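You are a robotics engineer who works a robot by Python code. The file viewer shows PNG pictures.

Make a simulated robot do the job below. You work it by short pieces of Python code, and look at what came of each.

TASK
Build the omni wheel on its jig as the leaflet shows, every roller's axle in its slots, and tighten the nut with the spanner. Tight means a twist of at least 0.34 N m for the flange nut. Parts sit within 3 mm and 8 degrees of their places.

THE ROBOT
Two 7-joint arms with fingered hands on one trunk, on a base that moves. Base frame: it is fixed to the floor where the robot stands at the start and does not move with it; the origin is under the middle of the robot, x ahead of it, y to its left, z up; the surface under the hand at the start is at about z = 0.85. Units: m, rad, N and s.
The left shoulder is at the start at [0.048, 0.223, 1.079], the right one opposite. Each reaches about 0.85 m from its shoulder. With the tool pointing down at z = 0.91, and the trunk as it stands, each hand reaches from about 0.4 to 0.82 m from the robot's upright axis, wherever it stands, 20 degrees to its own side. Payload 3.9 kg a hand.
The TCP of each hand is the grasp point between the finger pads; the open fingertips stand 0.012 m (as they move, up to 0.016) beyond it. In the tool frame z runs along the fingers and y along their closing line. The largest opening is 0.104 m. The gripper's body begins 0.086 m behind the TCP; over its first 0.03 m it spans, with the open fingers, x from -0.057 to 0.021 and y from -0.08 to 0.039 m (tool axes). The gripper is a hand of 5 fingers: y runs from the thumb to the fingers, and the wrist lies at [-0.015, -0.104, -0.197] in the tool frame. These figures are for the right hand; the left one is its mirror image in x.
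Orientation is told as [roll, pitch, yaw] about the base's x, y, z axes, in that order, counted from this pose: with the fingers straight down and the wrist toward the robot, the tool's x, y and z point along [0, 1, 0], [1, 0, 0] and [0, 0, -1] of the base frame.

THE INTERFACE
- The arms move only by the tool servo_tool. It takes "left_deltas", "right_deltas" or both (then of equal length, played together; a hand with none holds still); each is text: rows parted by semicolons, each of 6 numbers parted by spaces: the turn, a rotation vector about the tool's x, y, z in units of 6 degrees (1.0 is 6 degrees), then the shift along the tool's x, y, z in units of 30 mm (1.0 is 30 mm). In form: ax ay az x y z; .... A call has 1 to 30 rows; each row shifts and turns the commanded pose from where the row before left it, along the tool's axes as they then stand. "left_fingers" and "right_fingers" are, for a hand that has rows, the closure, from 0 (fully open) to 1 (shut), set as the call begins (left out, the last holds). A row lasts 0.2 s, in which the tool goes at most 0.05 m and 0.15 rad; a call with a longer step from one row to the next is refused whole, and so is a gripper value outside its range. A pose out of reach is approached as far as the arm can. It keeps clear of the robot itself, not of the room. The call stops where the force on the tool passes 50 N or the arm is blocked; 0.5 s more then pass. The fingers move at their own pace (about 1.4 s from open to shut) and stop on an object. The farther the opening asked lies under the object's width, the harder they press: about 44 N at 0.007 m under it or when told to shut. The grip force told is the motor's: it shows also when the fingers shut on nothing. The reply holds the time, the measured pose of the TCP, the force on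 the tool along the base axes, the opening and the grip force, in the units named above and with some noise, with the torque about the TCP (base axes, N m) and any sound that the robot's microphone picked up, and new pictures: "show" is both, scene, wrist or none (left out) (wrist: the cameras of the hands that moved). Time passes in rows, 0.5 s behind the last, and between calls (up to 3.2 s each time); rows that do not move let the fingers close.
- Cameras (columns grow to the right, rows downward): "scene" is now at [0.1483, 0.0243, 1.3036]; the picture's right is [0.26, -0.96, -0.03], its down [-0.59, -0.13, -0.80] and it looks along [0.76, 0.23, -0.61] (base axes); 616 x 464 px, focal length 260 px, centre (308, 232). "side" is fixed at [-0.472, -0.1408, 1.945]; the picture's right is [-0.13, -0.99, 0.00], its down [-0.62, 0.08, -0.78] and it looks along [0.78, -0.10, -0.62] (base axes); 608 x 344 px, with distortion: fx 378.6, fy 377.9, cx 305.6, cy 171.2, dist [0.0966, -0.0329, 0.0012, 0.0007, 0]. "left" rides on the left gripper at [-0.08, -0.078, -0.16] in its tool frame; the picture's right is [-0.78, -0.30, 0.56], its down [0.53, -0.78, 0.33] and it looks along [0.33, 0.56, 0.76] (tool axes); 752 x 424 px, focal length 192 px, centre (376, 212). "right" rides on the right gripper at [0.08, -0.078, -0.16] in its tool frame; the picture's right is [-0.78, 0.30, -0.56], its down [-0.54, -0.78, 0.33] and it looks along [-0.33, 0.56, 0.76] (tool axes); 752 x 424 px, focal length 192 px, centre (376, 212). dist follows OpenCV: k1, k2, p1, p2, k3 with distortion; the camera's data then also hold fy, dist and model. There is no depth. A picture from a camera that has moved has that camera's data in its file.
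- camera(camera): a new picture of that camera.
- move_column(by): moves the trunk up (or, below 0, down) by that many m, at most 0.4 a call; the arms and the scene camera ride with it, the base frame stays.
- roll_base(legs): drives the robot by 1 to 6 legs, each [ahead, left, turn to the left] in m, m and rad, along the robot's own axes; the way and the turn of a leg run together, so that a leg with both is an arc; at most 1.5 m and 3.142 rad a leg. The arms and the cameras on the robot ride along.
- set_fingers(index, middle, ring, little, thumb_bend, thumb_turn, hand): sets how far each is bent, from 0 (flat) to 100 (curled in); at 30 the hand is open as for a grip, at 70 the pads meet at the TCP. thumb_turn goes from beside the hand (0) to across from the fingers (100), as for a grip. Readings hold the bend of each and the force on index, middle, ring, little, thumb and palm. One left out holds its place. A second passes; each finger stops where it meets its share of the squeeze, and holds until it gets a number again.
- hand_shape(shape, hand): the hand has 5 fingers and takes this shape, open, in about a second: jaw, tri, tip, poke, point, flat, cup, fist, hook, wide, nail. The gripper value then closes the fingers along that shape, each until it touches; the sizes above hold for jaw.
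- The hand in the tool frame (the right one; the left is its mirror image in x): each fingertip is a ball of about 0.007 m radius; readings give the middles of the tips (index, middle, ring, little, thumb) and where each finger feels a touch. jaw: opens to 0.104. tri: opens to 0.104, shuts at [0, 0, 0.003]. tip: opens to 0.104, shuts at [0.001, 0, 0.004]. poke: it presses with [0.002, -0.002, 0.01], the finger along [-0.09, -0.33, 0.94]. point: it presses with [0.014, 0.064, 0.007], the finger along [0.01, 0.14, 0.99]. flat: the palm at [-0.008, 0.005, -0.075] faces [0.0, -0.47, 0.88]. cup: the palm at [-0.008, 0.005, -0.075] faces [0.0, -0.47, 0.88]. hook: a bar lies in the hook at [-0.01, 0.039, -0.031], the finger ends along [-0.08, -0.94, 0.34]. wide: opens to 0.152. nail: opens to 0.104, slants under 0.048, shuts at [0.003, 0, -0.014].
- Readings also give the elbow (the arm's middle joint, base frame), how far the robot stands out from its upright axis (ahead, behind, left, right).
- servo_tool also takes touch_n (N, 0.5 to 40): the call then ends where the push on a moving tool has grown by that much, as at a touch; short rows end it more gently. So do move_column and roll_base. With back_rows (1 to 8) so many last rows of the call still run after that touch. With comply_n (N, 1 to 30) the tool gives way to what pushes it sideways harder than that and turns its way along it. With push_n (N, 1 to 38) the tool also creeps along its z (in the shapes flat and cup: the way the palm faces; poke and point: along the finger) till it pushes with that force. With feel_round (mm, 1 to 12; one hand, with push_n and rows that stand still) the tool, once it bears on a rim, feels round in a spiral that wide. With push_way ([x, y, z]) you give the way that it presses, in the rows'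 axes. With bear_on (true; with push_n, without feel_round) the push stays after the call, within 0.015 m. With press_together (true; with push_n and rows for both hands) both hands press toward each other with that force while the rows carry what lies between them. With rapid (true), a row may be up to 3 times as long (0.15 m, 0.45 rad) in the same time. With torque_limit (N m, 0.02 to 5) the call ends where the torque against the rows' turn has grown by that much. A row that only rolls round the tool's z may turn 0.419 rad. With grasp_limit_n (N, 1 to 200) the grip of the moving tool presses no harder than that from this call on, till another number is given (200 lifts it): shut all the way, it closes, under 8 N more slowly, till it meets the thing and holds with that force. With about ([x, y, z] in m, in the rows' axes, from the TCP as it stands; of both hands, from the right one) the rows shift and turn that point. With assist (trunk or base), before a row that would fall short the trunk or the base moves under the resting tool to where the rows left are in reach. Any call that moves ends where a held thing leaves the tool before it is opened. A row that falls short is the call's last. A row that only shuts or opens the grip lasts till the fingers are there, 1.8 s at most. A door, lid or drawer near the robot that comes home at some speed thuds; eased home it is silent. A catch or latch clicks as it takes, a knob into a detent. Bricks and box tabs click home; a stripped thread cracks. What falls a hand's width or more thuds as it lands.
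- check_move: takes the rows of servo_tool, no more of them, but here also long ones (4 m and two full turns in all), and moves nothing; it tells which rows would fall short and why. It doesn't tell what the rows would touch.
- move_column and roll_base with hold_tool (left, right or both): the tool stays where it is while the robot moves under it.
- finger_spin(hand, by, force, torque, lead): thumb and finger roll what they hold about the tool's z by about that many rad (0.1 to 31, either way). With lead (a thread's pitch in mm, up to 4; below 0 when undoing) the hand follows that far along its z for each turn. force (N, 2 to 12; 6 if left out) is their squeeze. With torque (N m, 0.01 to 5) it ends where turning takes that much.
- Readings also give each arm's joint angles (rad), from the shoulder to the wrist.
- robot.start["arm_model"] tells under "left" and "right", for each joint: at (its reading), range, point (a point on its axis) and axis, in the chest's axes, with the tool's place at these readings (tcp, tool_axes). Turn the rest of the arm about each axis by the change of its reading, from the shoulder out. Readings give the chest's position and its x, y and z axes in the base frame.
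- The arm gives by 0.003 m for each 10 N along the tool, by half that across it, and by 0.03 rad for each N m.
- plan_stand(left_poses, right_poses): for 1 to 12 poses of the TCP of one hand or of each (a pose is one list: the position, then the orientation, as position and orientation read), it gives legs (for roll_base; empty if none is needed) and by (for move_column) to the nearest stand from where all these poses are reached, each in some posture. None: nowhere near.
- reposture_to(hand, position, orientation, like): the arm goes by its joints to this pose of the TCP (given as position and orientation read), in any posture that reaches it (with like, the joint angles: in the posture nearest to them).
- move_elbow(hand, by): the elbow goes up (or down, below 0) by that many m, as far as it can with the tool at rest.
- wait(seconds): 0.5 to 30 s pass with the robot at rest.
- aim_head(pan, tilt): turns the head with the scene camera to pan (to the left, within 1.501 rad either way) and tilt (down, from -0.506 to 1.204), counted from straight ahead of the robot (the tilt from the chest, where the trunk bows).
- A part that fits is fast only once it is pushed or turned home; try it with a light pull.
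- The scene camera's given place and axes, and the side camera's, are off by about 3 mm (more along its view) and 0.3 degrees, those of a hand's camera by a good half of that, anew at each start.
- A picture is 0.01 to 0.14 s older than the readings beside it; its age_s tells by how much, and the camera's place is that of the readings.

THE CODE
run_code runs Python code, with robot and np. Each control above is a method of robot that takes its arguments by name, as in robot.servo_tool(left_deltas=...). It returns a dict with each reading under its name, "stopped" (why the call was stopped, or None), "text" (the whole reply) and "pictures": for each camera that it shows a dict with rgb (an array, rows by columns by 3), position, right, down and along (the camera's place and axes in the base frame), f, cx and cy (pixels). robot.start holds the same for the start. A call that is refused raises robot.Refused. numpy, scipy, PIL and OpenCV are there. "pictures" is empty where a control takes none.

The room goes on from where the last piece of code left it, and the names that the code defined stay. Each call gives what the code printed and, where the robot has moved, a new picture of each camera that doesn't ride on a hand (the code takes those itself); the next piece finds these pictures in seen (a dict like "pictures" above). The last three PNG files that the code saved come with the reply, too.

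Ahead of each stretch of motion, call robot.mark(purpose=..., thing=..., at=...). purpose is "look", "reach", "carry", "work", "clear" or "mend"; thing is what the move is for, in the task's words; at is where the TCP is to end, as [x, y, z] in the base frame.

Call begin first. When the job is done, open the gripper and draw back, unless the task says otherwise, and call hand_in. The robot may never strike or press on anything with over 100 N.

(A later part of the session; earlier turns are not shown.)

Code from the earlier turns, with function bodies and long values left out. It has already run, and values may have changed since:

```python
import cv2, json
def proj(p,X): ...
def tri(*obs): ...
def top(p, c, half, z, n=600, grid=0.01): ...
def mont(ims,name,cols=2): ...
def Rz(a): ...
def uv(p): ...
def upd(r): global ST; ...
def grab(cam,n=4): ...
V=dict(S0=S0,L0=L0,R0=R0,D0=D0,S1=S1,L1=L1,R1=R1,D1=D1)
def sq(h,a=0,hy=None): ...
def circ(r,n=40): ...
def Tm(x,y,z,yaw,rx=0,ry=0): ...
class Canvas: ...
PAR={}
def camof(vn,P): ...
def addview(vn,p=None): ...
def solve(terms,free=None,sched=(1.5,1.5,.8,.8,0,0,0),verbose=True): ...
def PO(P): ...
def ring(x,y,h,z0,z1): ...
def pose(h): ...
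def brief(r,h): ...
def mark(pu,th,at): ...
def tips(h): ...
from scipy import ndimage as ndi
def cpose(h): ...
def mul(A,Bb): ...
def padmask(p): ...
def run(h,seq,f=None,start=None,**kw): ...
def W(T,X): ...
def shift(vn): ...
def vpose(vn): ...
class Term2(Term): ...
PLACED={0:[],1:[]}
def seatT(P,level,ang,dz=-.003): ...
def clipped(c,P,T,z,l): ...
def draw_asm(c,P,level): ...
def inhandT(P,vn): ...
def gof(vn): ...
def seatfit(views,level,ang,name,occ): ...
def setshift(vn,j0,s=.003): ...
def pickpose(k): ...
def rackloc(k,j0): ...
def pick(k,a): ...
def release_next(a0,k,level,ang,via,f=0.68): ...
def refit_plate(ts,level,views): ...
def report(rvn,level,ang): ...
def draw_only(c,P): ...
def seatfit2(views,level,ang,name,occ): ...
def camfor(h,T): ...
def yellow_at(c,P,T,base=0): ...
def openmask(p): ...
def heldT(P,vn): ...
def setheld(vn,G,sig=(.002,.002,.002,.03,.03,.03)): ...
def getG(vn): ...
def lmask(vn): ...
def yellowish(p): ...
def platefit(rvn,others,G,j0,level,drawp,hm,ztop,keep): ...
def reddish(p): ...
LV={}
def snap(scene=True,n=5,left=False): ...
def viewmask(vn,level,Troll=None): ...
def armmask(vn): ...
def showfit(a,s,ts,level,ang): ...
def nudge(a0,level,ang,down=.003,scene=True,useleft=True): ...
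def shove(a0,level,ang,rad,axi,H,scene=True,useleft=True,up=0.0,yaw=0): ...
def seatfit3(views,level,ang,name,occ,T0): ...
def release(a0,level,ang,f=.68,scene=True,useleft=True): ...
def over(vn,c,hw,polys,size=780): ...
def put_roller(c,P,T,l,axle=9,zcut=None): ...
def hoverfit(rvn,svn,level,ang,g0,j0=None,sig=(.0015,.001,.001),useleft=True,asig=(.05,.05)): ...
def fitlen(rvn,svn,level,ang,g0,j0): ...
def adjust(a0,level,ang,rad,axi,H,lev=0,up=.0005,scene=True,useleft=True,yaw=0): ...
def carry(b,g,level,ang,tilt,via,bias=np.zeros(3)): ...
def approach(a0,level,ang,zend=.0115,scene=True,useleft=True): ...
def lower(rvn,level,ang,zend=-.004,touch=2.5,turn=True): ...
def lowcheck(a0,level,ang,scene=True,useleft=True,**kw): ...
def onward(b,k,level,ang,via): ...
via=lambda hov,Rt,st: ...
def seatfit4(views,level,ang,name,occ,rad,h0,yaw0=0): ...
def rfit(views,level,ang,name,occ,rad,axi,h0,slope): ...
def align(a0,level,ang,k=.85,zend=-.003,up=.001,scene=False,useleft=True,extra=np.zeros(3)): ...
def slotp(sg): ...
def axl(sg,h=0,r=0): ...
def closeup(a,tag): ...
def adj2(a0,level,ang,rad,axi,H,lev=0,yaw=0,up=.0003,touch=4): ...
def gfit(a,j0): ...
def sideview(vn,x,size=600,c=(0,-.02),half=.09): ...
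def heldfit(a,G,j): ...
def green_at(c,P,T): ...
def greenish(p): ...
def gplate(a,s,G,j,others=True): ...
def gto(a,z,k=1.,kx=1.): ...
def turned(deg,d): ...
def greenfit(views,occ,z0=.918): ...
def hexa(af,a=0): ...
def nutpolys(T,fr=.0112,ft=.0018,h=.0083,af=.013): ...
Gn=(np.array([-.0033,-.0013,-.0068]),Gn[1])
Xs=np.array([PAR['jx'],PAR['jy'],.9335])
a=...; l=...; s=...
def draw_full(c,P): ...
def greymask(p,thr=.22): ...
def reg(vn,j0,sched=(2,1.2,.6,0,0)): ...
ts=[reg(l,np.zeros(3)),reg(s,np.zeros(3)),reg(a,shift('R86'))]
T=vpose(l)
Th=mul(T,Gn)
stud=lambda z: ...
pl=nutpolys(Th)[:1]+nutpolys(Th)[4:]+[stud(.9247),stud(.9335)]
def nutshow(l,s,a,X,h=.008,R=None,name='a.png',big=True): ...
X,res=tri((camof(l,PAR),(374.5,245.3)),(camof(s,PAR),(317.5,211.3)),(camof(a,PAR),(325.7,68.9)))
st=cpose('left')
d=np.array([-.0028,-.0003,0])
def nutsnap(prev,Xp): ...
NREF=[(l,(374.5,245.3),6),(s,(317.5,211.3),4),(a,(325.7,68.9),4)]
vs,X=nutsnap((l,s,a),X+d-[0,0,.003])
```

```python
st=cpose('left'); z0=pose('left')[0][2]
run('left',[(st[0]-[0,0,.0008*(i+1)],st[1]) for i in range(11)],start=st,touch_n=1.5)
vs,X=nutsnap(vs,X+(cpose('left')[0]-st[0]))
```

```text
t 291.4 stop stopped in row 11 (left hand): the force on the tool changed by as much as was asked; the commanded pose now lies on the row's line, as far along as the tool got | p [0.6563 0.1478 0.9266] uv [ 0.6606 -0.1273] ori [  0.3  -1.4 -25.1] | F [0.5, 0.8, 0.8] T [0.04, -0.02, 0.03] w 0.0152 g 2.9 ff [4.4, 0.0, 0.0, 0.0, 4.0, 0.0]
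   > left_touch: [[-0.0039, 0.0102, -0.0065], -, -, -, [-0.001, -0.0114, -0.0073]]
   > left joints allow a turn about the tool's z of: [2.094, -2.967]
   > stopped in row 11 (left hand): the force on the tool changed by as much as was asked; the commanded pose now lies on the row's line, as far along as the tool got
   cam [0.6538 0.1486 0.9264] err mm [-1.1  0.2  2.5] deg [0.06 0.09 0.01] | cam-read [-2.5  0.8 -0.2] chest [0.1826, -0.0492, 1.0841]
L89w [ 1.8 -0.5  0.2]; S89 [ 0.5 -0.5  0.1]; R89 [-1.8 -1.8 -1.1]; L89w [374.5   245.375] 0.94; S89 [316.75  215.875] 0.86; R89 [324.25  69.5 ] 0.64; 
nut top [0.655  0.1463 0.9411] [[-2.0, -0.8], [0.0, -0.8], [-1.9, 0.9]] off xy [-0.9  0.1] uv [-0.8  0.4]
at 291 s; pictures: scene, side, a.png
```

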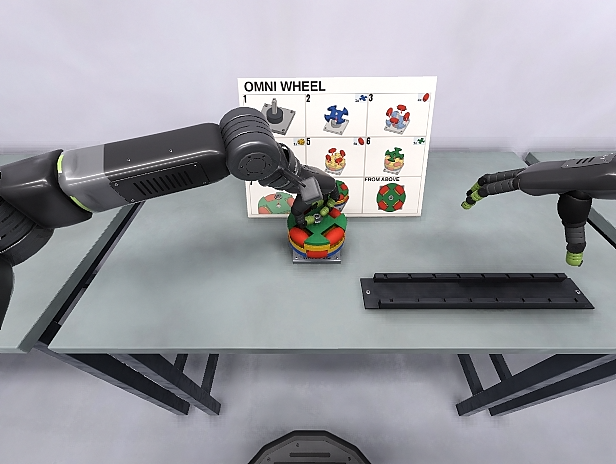

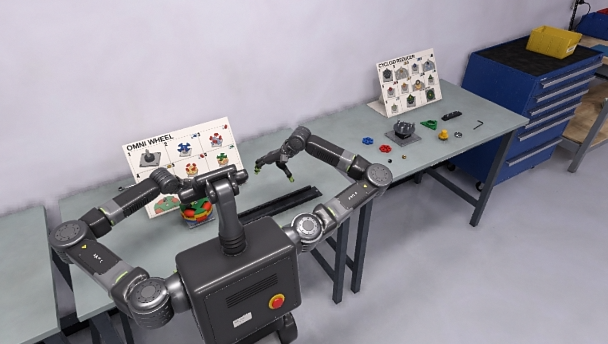

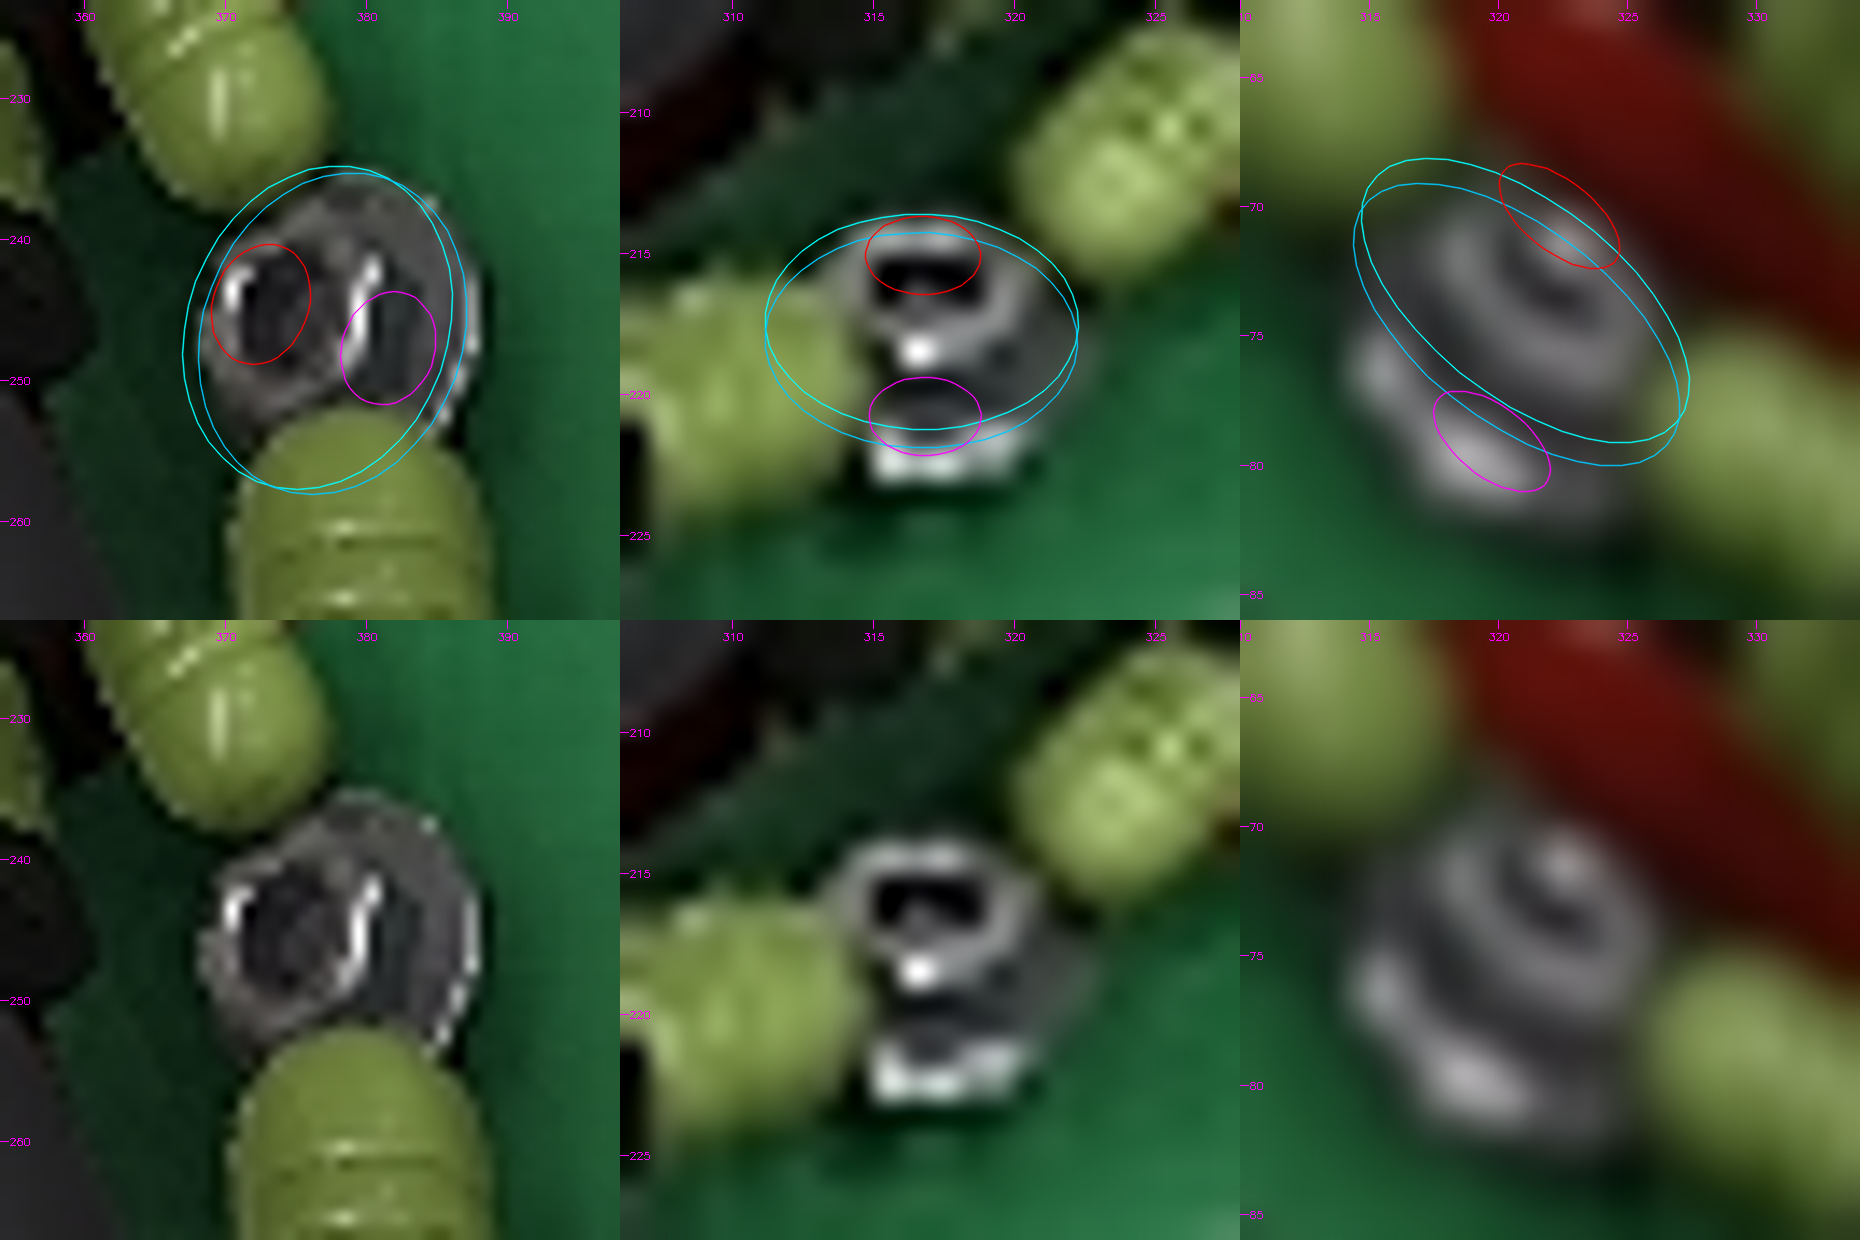

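```python
def nutman(vs,pl,ps,pr):
    X,res=tri(*[(camof(v,PAR),p) for v,p in zip(vs,(pl,ps,pr))]); print('nut top',X,res,'off',((X[:2]-Xs[:2])*1e3).round(1)); return X
X=nutman(vs,(374.5,245.4),(316.8,215.9),(321.6,73.0))
mark('work','flange nut',pose('left')[0]-[0,0,.004])
r=upd(robot.finger_spin(hand='left',by=3.2,force=5,lead=1.25)); brief(r,'left'); print(tips('left'))
def nutlook(prev,X):
    l0,s0,a0=prev
    a,s=snap(n=10); l=LV[a]; addview(l,grab('left',10))
    ts=[reg(l,shift(l0)),reg(s,shift(s0),(1,.5,0)),reg(a,shift(a0),(1,.5,0))]; nutshow(l,s,a,X); return (l,s,a)
vs=nutlook(vs,np.r_[Xs[:2],X[2]])
```

```text
nut top [0.6557 0.1465 0.9369] [[-0.0, -0.1], [-0.0, 0.4], [0.4, -0.3]] off [-0.2  0.3]
t 306.1 stop None | p [0.6566 0.1493 0.9254] uv [ 0.6615 -0.1261] ori [  0.3  -1.4 -25.1] | F [-1.2, -0.2, 0.3] T [-0.01, -0.01, -0.02] w 0.0224 g 0.0 ff [0.0, 0.0, 0.0, 0.0, 0.0, 0.0]
   > fingers rolled: 3.194
   > strokes: 7
[[-0.0028  0.0185 -0.0127]
 [ 0.0091 -0.0029 -0.0472]
 [ 0.0251 -0.0067 -0.0541]
 [ 0.0359 -0.007  -0.0606]
 [-0.0029 -0.0203 -0.0139]]
L90w [ 2.3 -0.4 -0.1]; S90 [ 0.8 -0.3 -0.5]; R90 [-1.7 -1.7 -1.2];
at 306 s; pictures: scene, side, a.png
```

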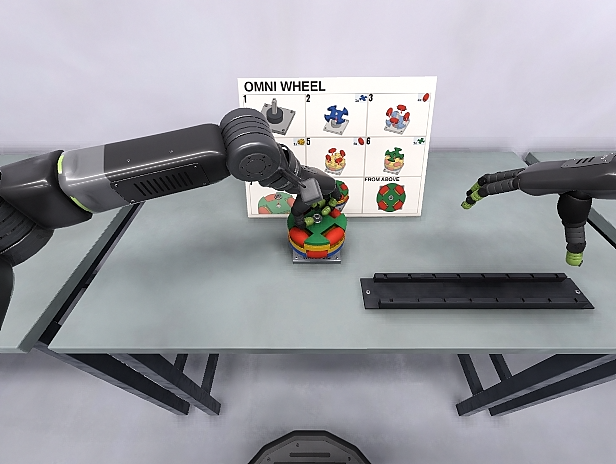

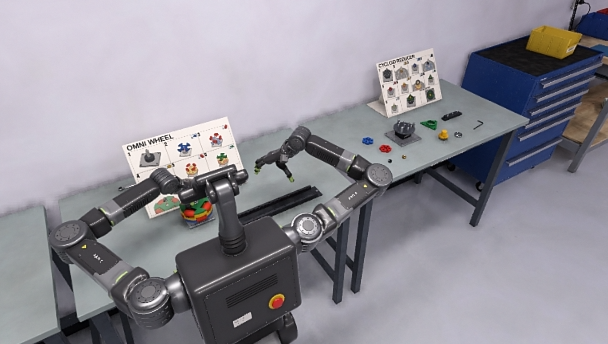

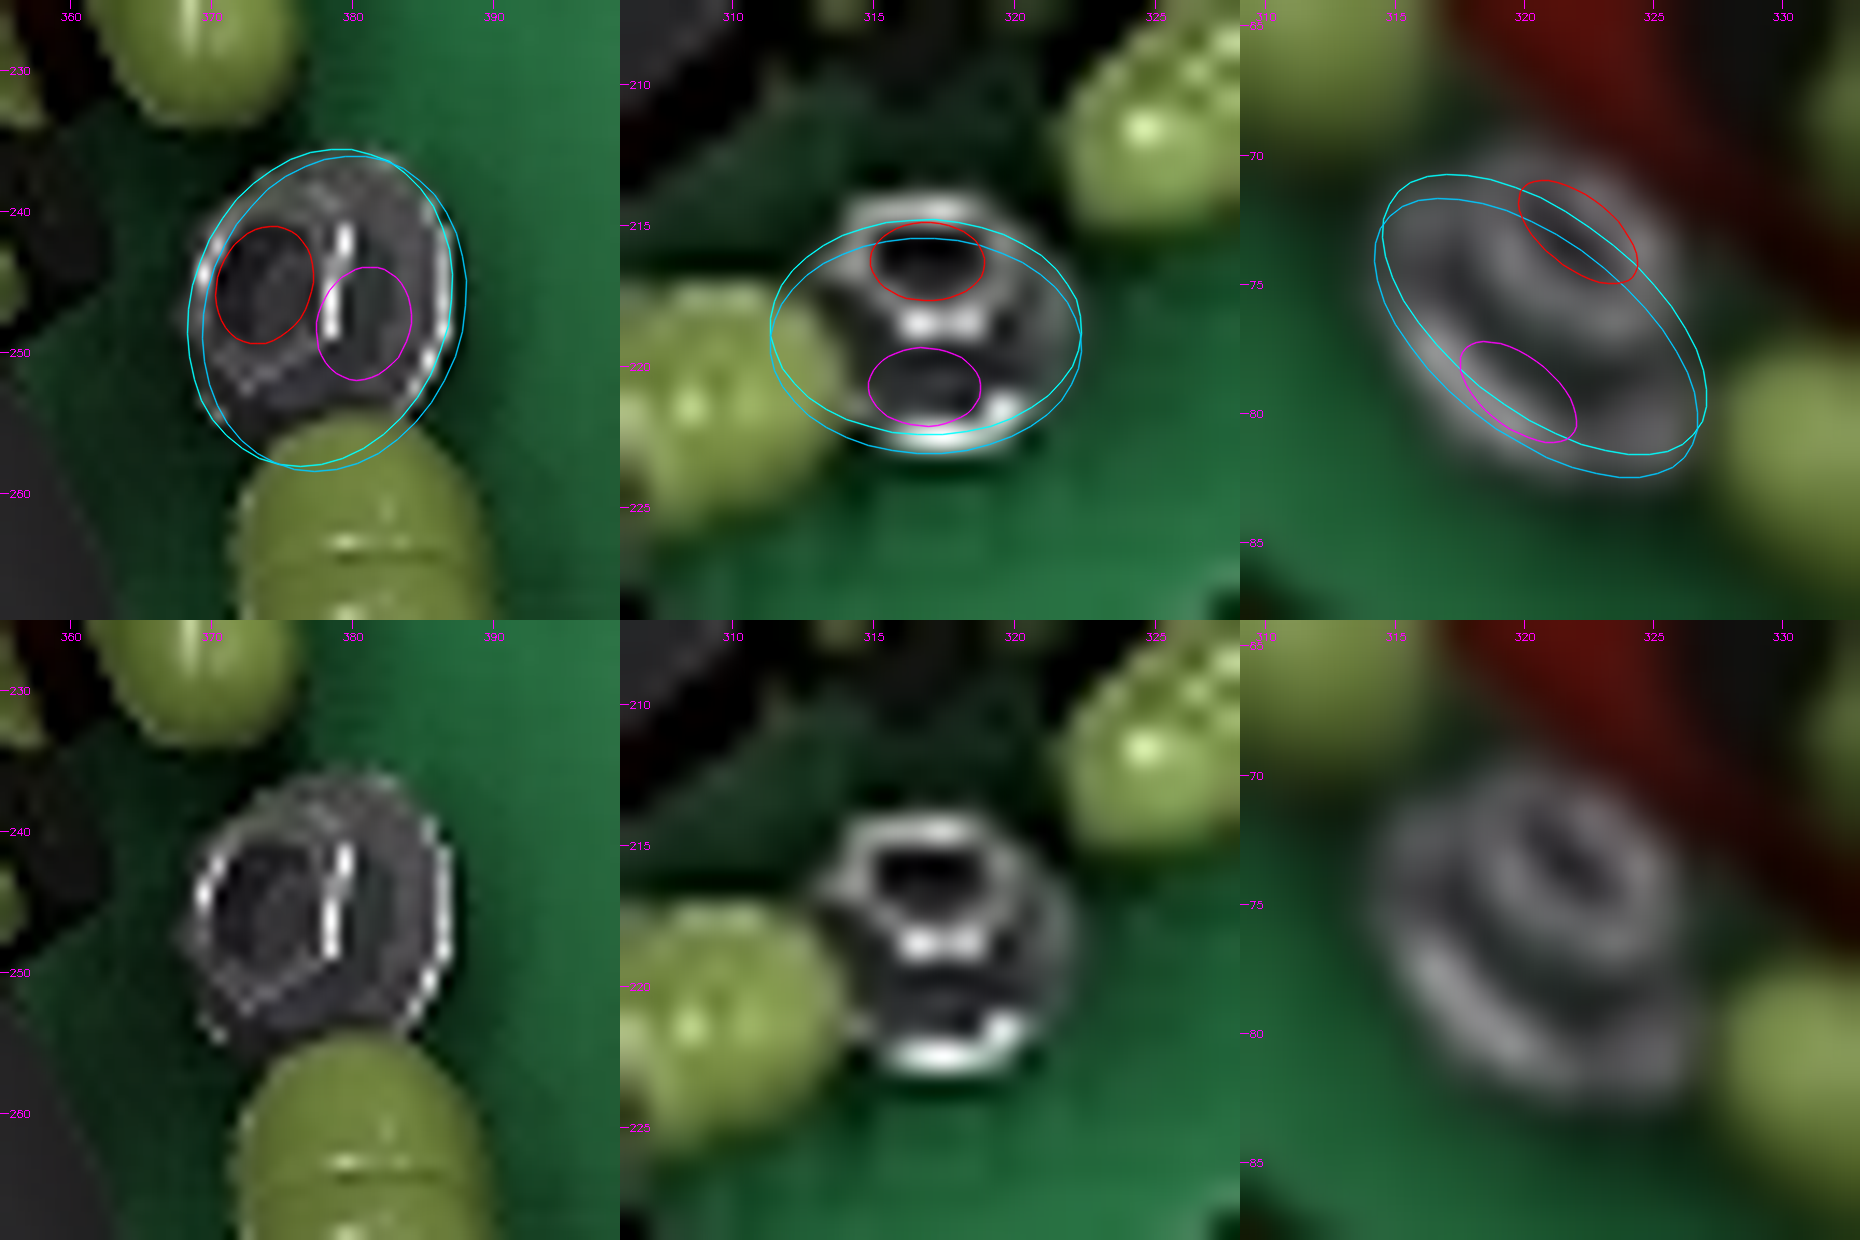

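```python
X=nutman(vs,(373.7,245.2),(316.9,216.0),(321.8,73.2))
r=upd(robot.finger_spin(hand='left',by=6.8,force=5,lead=1.25)); brief(r,'left'); print(tips('left'))
vs=nutlook(vs,np.r_[Xs[:2],.9369])
```

```text
nut top [0.6559 0.1463 0.9369] [[0.1, 0.0], [0.0, 0.3], [0.3, -0.2]] off [-0.   0.1]
t 334.4 stop None | p [0.6568 0.1479 0.9244] uv [ 0.6611 -0.1274] ori [  0.3  -1.4 -25.1] | F [-0.2, 0.2, -0.9] T [0.04, 0.01, -0.03] w 0.0235 g 0.0 ff [0.0, 0.0, 0.1, 0.0, 0.0, 0.0]
   > left_mean force: [0.73, 0.57, 0.45]
   > right_mean force: [-0.15, -0.15, -0.12]
   > fingers rolled: 6.754
   > strokes: 13
[[-0.0034  0.0203 -0.013 ]
 [ 0.0091 -0.0034 -0.0486]
 [ 0.0252 -0.0076 -0.0573]
 [ 0.0364 -0.0083 -0.0629]
 [-0.0025 -0.0187 -0.0159]]
L91w [ 1.4 -0.3 -0.4]; S91 [ 0.8 -0.3 -0.4]; R91 [-1.8 -2.1 -0.9];
at 334 s; pictures: scene, side, a.png
```

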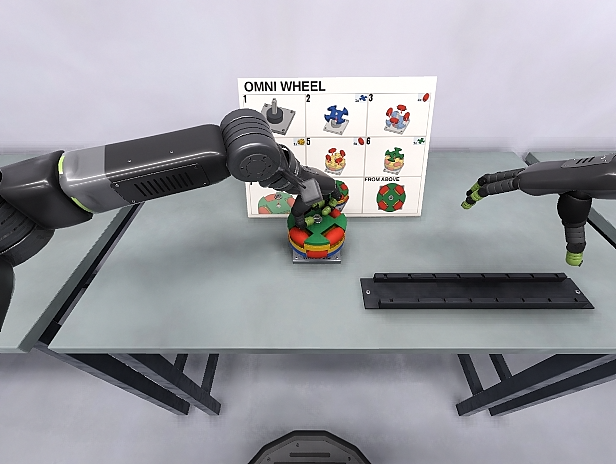

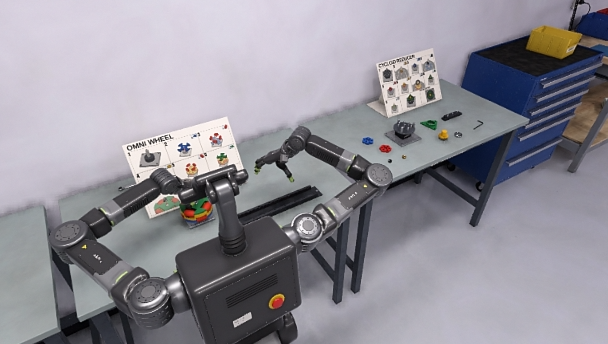

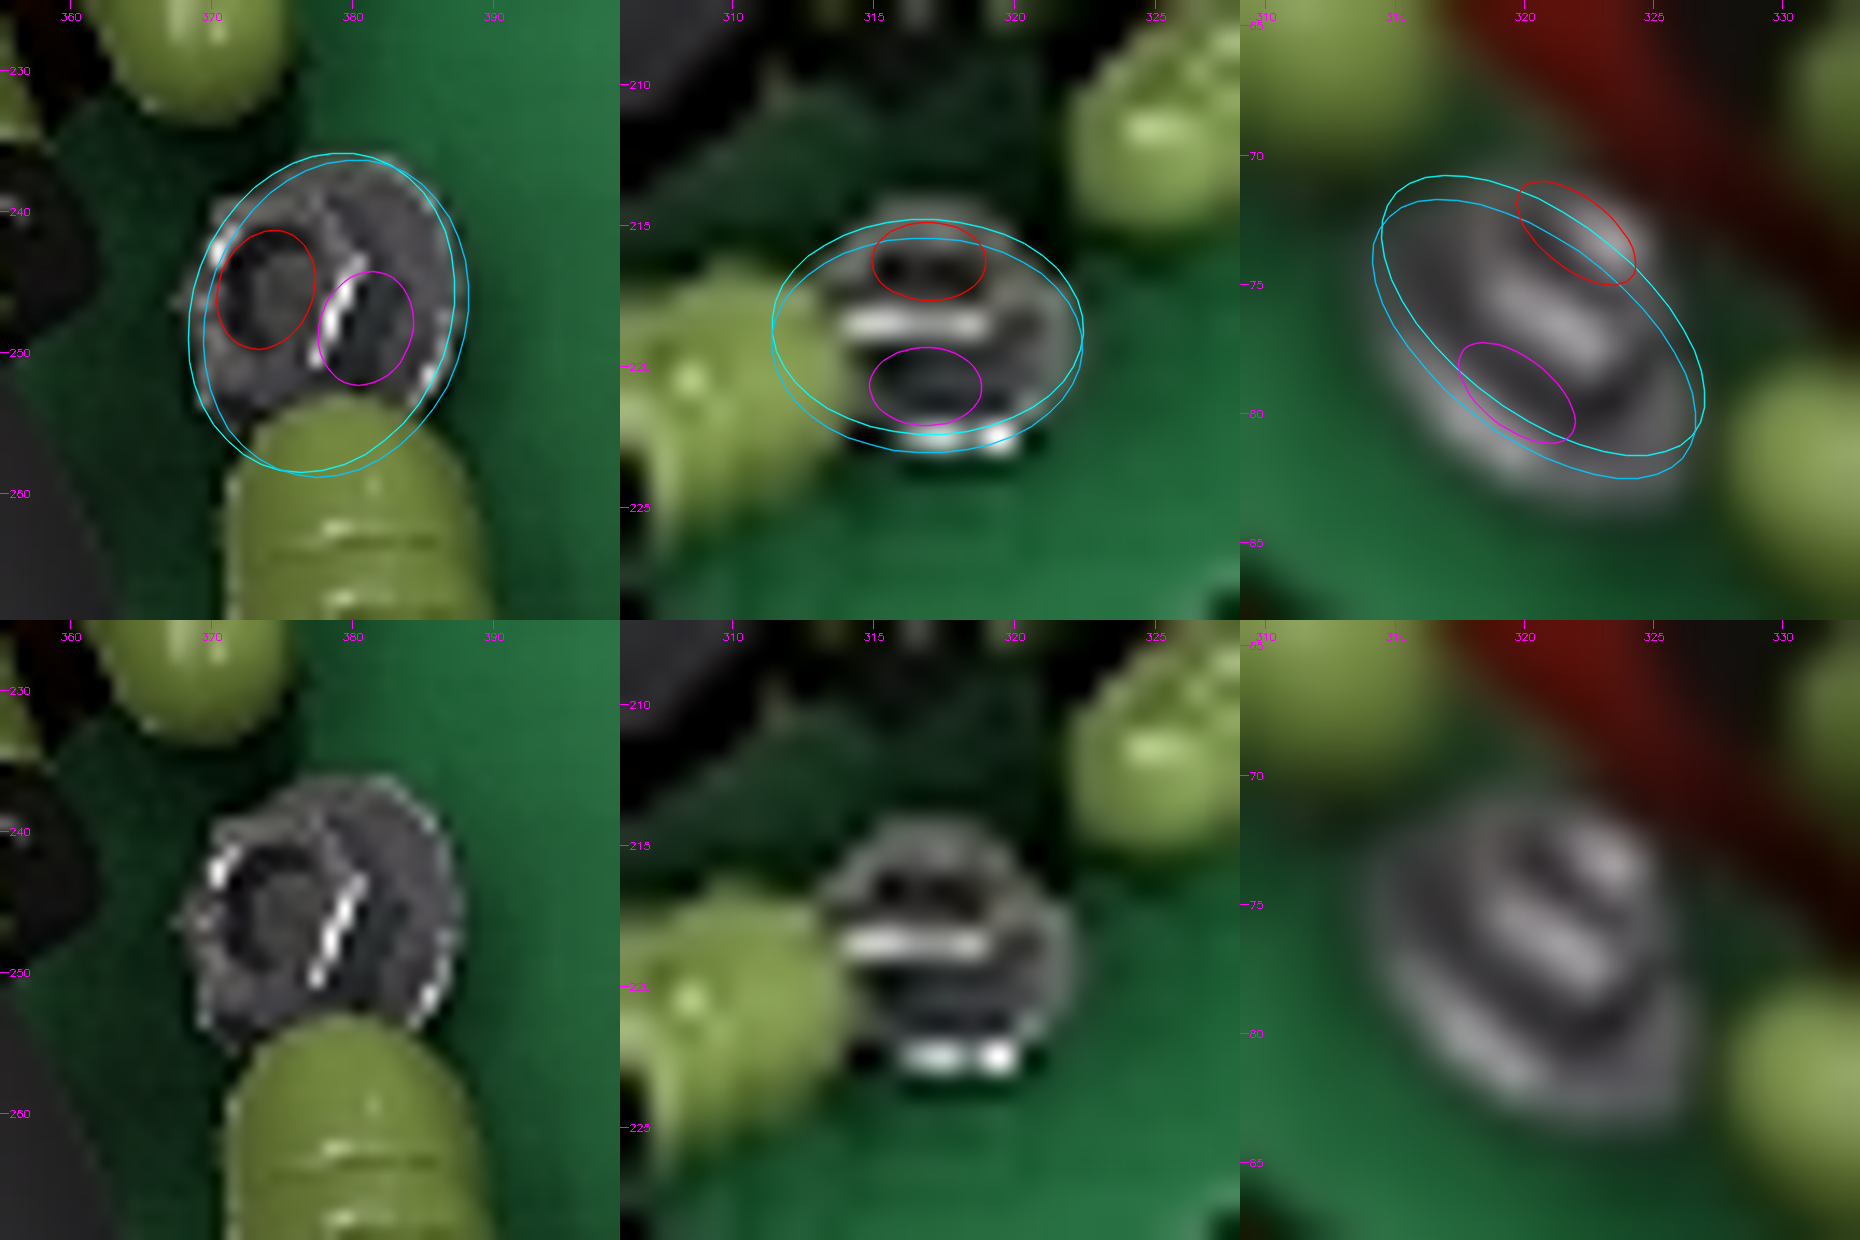

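```python
X=nutman(vs,(374.1,245.4),(316.9,216.4),(321.4,73.9))
r=upd(robot.finger_spin(hand='left',by=11,force=5,lead=1.25)); brief(r,'left'); print(tips('left')); print(r['text'][-400:])
vs=nutlook(vs,np.r_[Xs[:2],.9337])
```

```text
nut top [0.656  0.1462 0.9358] [[0.4, 0.3], [0.1, 0.3], [0.5, -0.3]] off [ 0.1 -0. ]
t 376.8 stop None | p [0.6569 0.1484 0.9225] uv [ 0.6614 -0.127 ] ori [  0.3  -1.4 -25.1] | F [0.4, 0.1, -1.0] T [0.0, -0.02, -0.04] w 0.0214 g 0.0 ff [0.0, 0.0, 0.1, 0.0, 0.0, 0.1]
   > left_mean force: [2.02, -0.68, -0.13]
   > right_mean force: [-0.18, 0.06, 0.12]
   > fingers rolled: 10.961
   > strokes: 20
[[-0.0034  0.0183 -0.0131]
 [ 0.0083 -0.0042 -0.0493]
 [ 0.0245 -0.0057 -0.0568]
 [ 0.0362 -0.0076 -0.0645]
 [-0.003  -0.0179 -0.0158]]
2.059, 1.805, -1.23, 0.002]
right_elbow: [0.4957, -0.5074, 1.1018]
trunk travel left (down, up): [-0.201, 0.191]
robot x, y, heading: [0.1705, -0.0537, 0.419]
stands out: [0.583, 0.414, 0.418, 0.613]
chest position: [0.1825, -0.0492, 1.0841]
chest axes: [[0.9035, 0.4079, -0.1315], [-0.4114, 0.9115, 0.0014], [0.1205, 0.0528, 0.9913]]
head pan, tilt: [0.002, 0.681]
fingers rolled: 10.961
strokes: 20
L92w [ 1.1  0.7 -0.9]; S92 [ 1.  -0.3 -0.6]; R92 [-1.8 -2.  -0.8];
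at 377 s; pictures: scene, side, a.png
```

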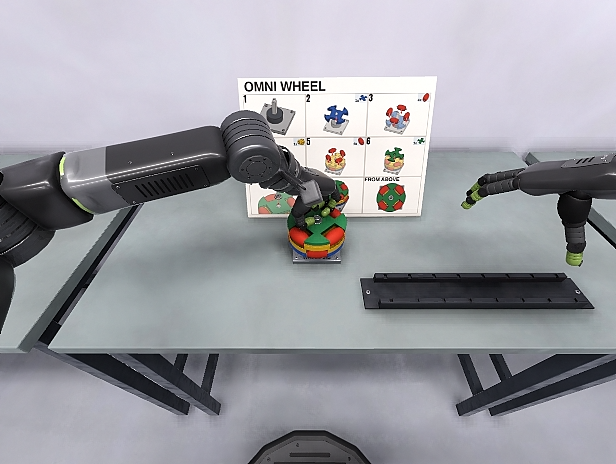

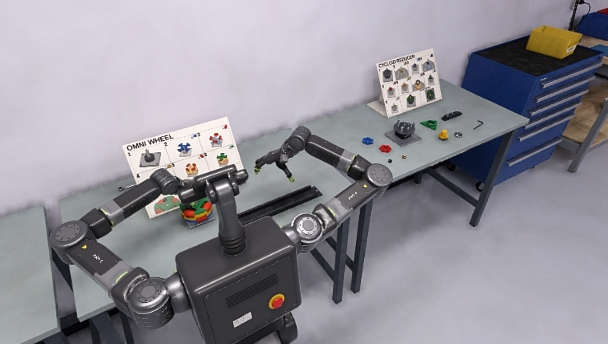

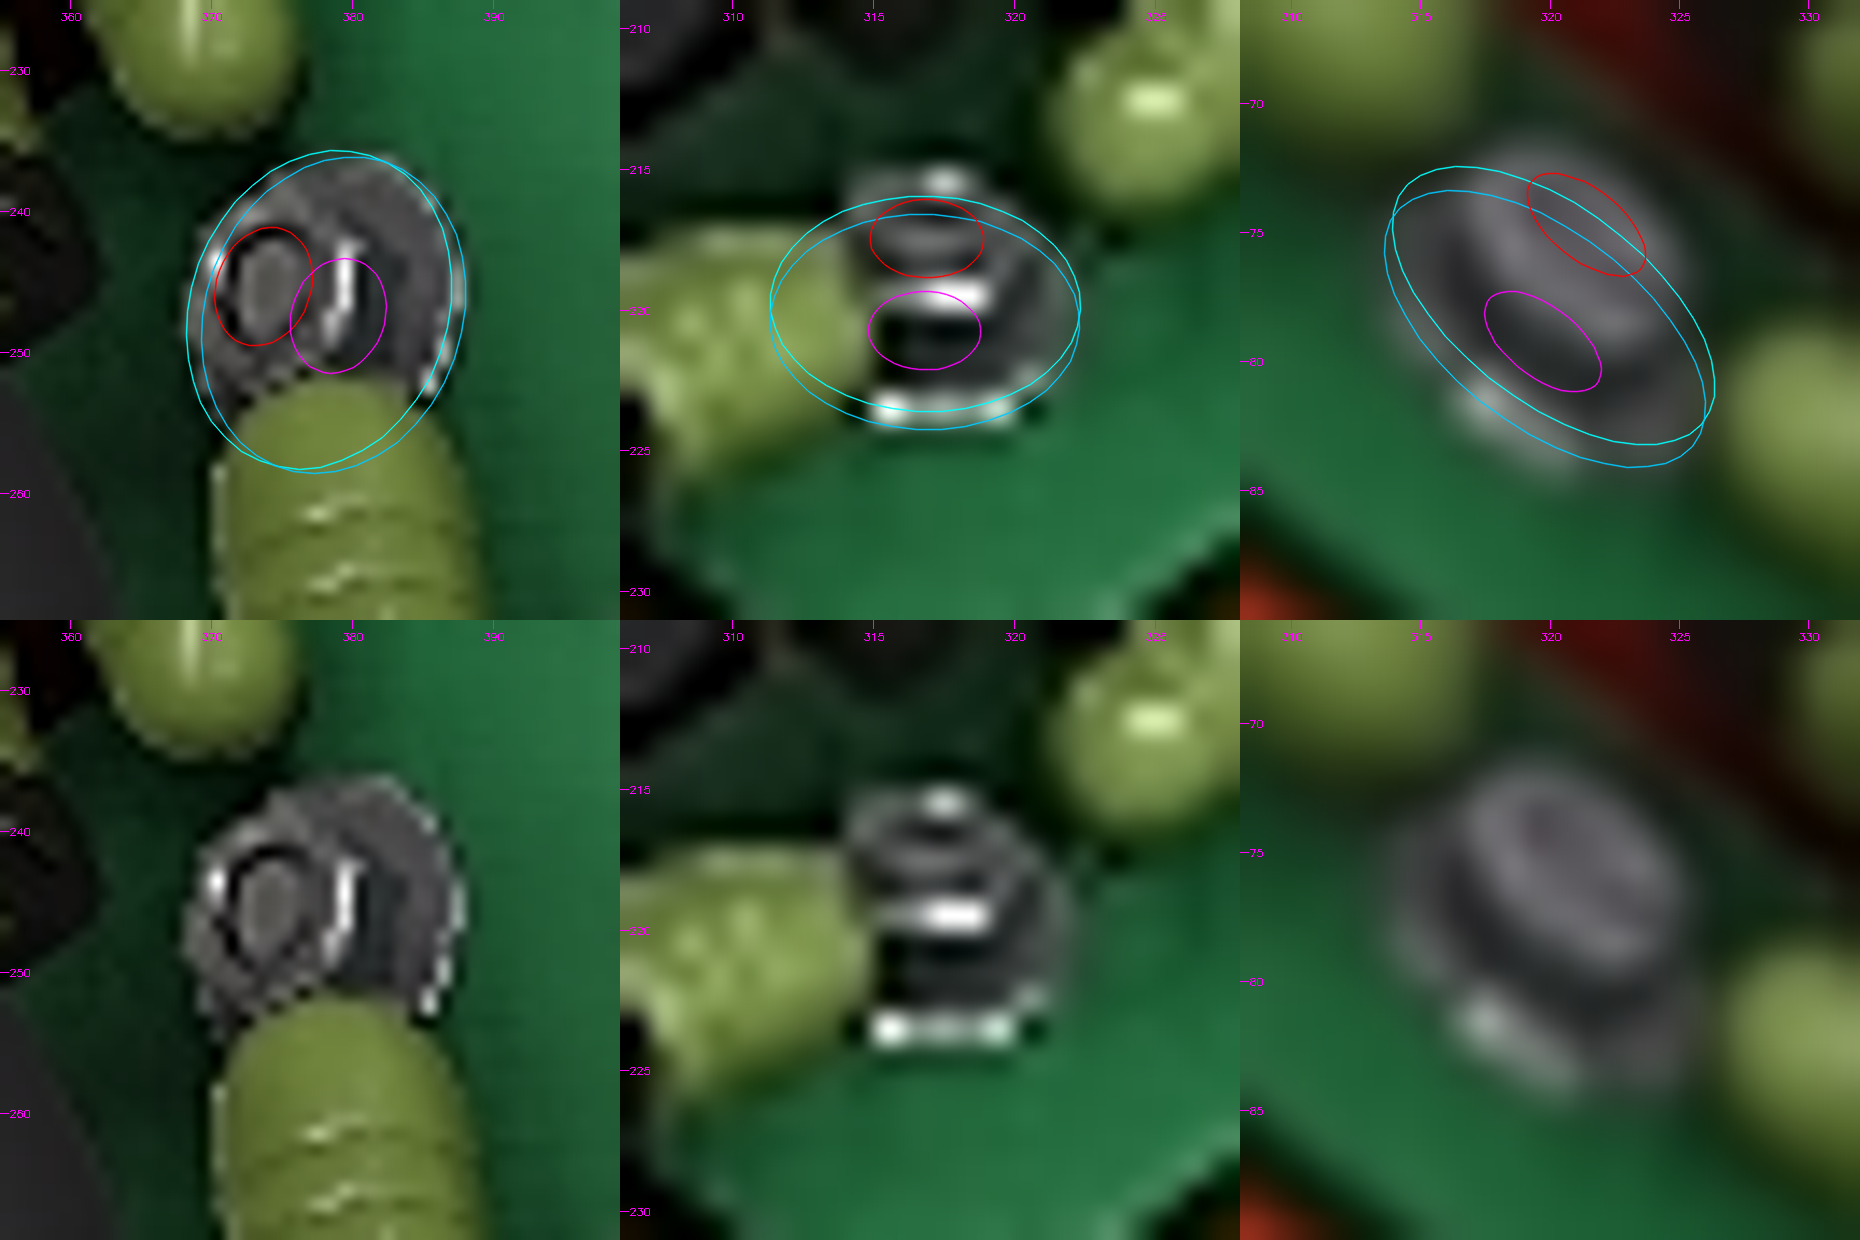

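```python
def hexview(l,z,size=460,half=.013):
    p=camof(l,PAR); im=top(p,Xs,half,z,size,None)
    for d_ in range(0,360,10):
        c=size/2; r1=size/2*.0095/half; r2=r1+(14 if d_%30==0 else 6); f=lambda r:(int(c-r*np.sin(np.radians(d_))),int(c-r*np.cos(np.radians(d_))))
        cv2.line(im,f(r1),f(r2),(255,0,255),1)
        if d_%30==0: cv2.putText(im,str(d_),(f(r2+14)[0]-10,f(r2+14)[1]+4),0,.38,(255,255,0),1)
    cv2.putText(im,l,(4,14),0,.5,(255,255,255),1); return im
r=upd(robot.finger_spin(hand='left',by=3.6,force=5,lead=1.25,torque=.04)); brief(r,'left'); print(tips('left')); print(r['text'][-200:])
vs=nutlook(vs,np.r_[Xs[:2],.933])
mont([hexview('L90w',.9369),hexview('L91w',.9358),hexview('L92w',.9335),hexview(vs[0],.933)],'b.png',4)
```

```text
t 395.7 stop None | p [0.6569 0.1485 0.9222] uv [ 0.6614 -0.1269] ori [  0.3  -1.4 -25.1] | F [-0.6, -0.2, -0.6] T [-0.03, -0.05, -0.01] w 0.02 g 0.0 ff [0.0, 0.0, 0.1, 0.0, 0.1, 0.0]
   > left_mean force: [2.18, -0.94, 0.22]
   > right_mean force: [-0.02, 0.0, -0.1]
   > fingers rolled: 3.63
   > strokes: 8
[[-0.0034  0.0183 -0.0131]
 [ 0.0082 -0.0038 -0.0498]
 [ 0.0247 -0.0072 -0.0567]
 [ 0.0362 -0.0087 -0.0624]
 [-0.0023 -0.0175 -0.0162]]
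3]
chest position: [0.1825, -0.0492, 1.0841]
chest axes: [[0.9035, 0.4079, -0.1315], [-0.4113, 0.9115, 0.0014], [0.1204, 0.0528, 0.9913]]
head pan, tilt: [0.002, 0.681]
fingers rolled: 3.63
strokes: 8
L93w [ 1.1  0.7 -0.8]; S93 [ 1.3 -0.1 -1.1]; R93 [-1.6 -1.8 -1. ];
at 396 s; pictures: scene, side, a.png, b.png
```

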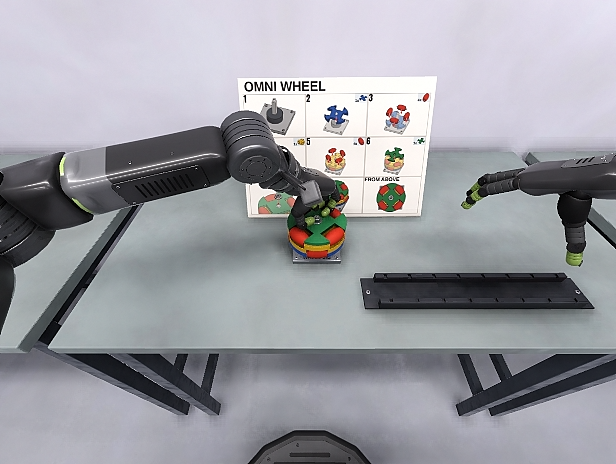

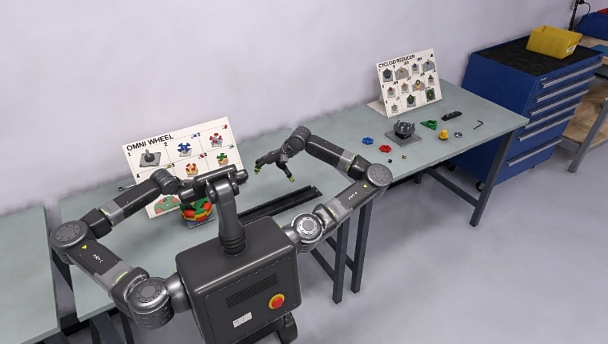

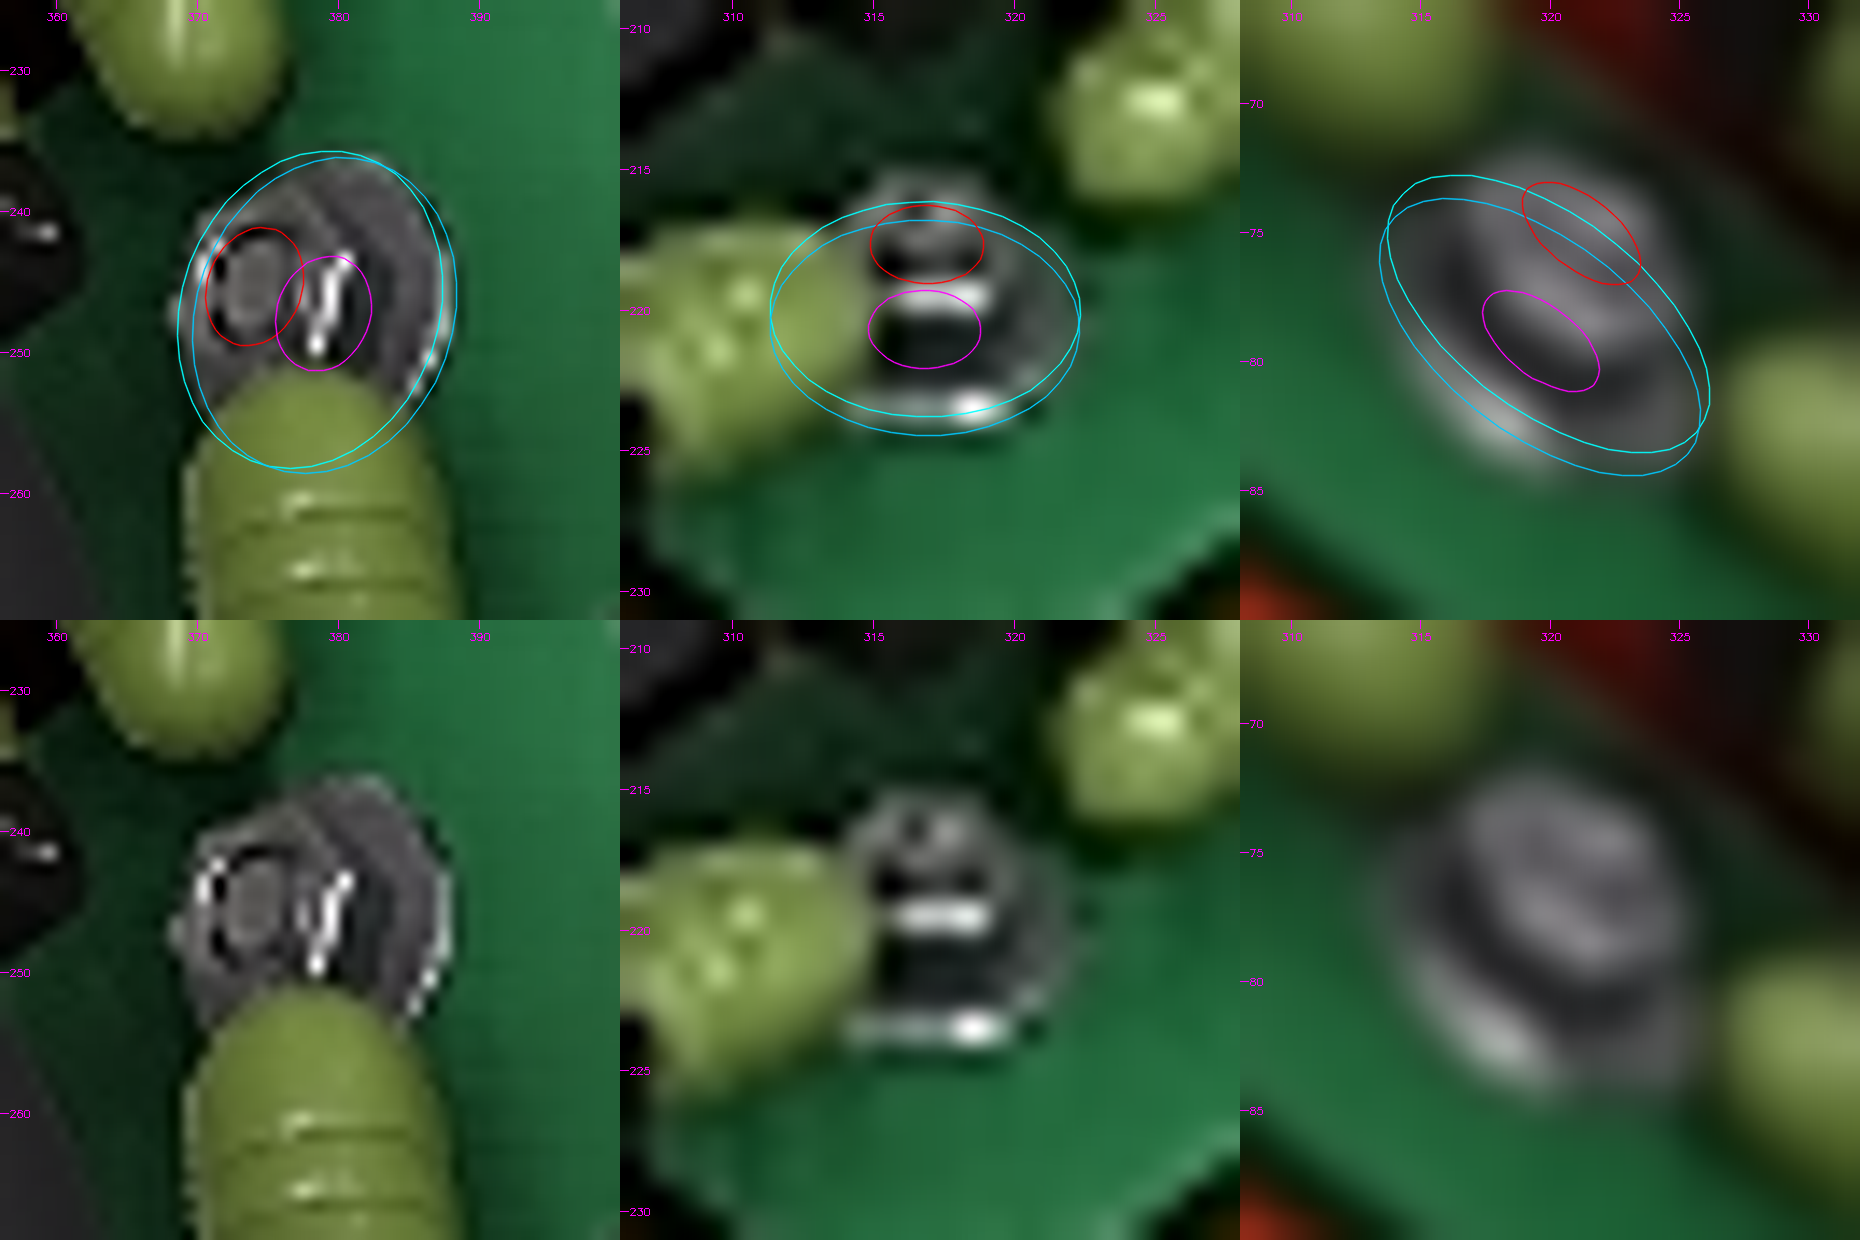

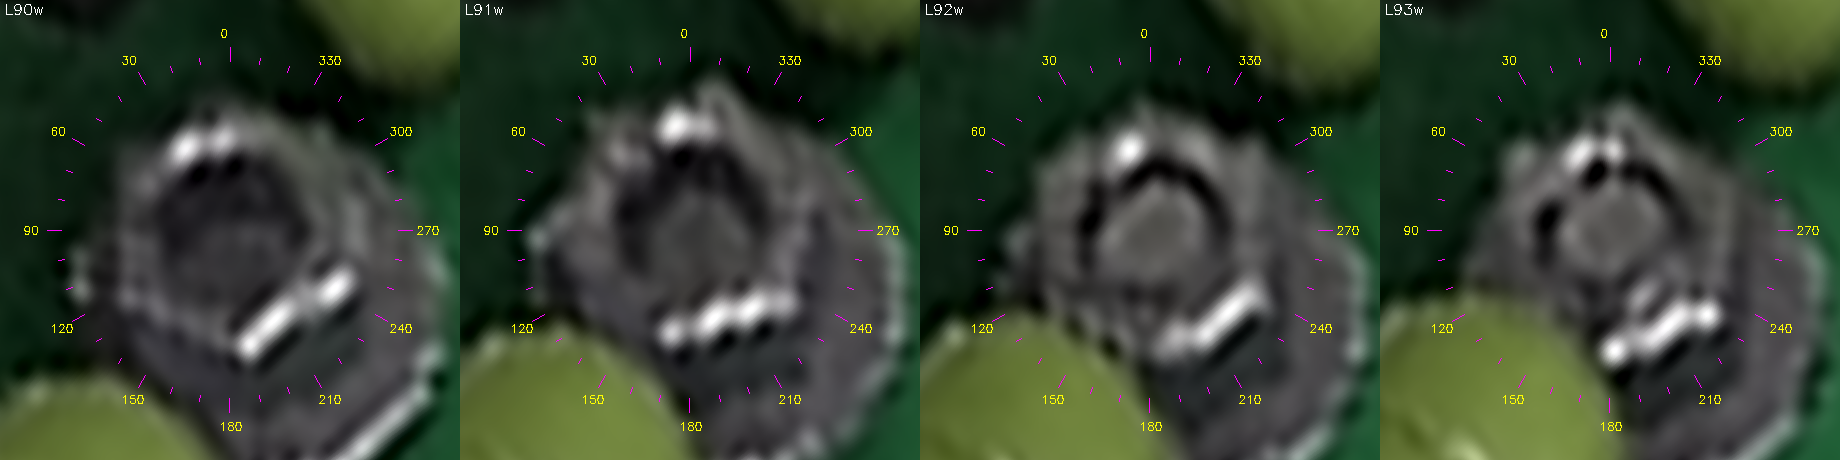

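```python
r=upd(robot.finger_spin(hand='left',by=.5,force=6,lead=1.25)); brief(r,'left'); print(tips('left')); print(r['text'][-100:])
vs=nutlook(vs,np.r_[Xs[:2],.933])
mont([hexview('L92w',.9335),hexview('L93w',.933),hexview(vs[0],.933)],'b.png',4)
```

```text
t 404.6 stop None | p [0.6568 0.1485 0.9222] uv [ 0.6613 -0.1269] ori [  0.3  -1.4 -25.1] | F [0.5, -0.2, 0.2] T [0.01, -0.02, -0.01] w 0.018 g 0.3 ff [0.1, 0.0, 0.0, 0.0, 0.1, 0.0]
   > left_mean force: [0.98, 0.16, 0.26]
   > right_mean force: [0.0, 0.07, 0.13]
   > fingers rolled: 0.454
   > strokes: 3
[[-0.0044  0.0162 -0.0138]
 [ 0.0082 -0.0038 -0.0498]
 [ 0.0247 -0.0072 -0.0567]
 [ 0.0371 -0.0068 -0.0643]
 [-0.0039 -0.0161 -0.0157]]
, 0.0014], [0.1204, 0.0528, 0.9913]]
head pan, tilt: [0.002, 0.681]
fingers rolled: 0.454
strokes: 3
L94w [ 1.2  0.7 -1.1]; S94 [ 1.2 -0.2 -0.9]; R94 [-1.7 -2.2 -0.7];
at 405 s; pictures: scene, side, a.png, b.png
```

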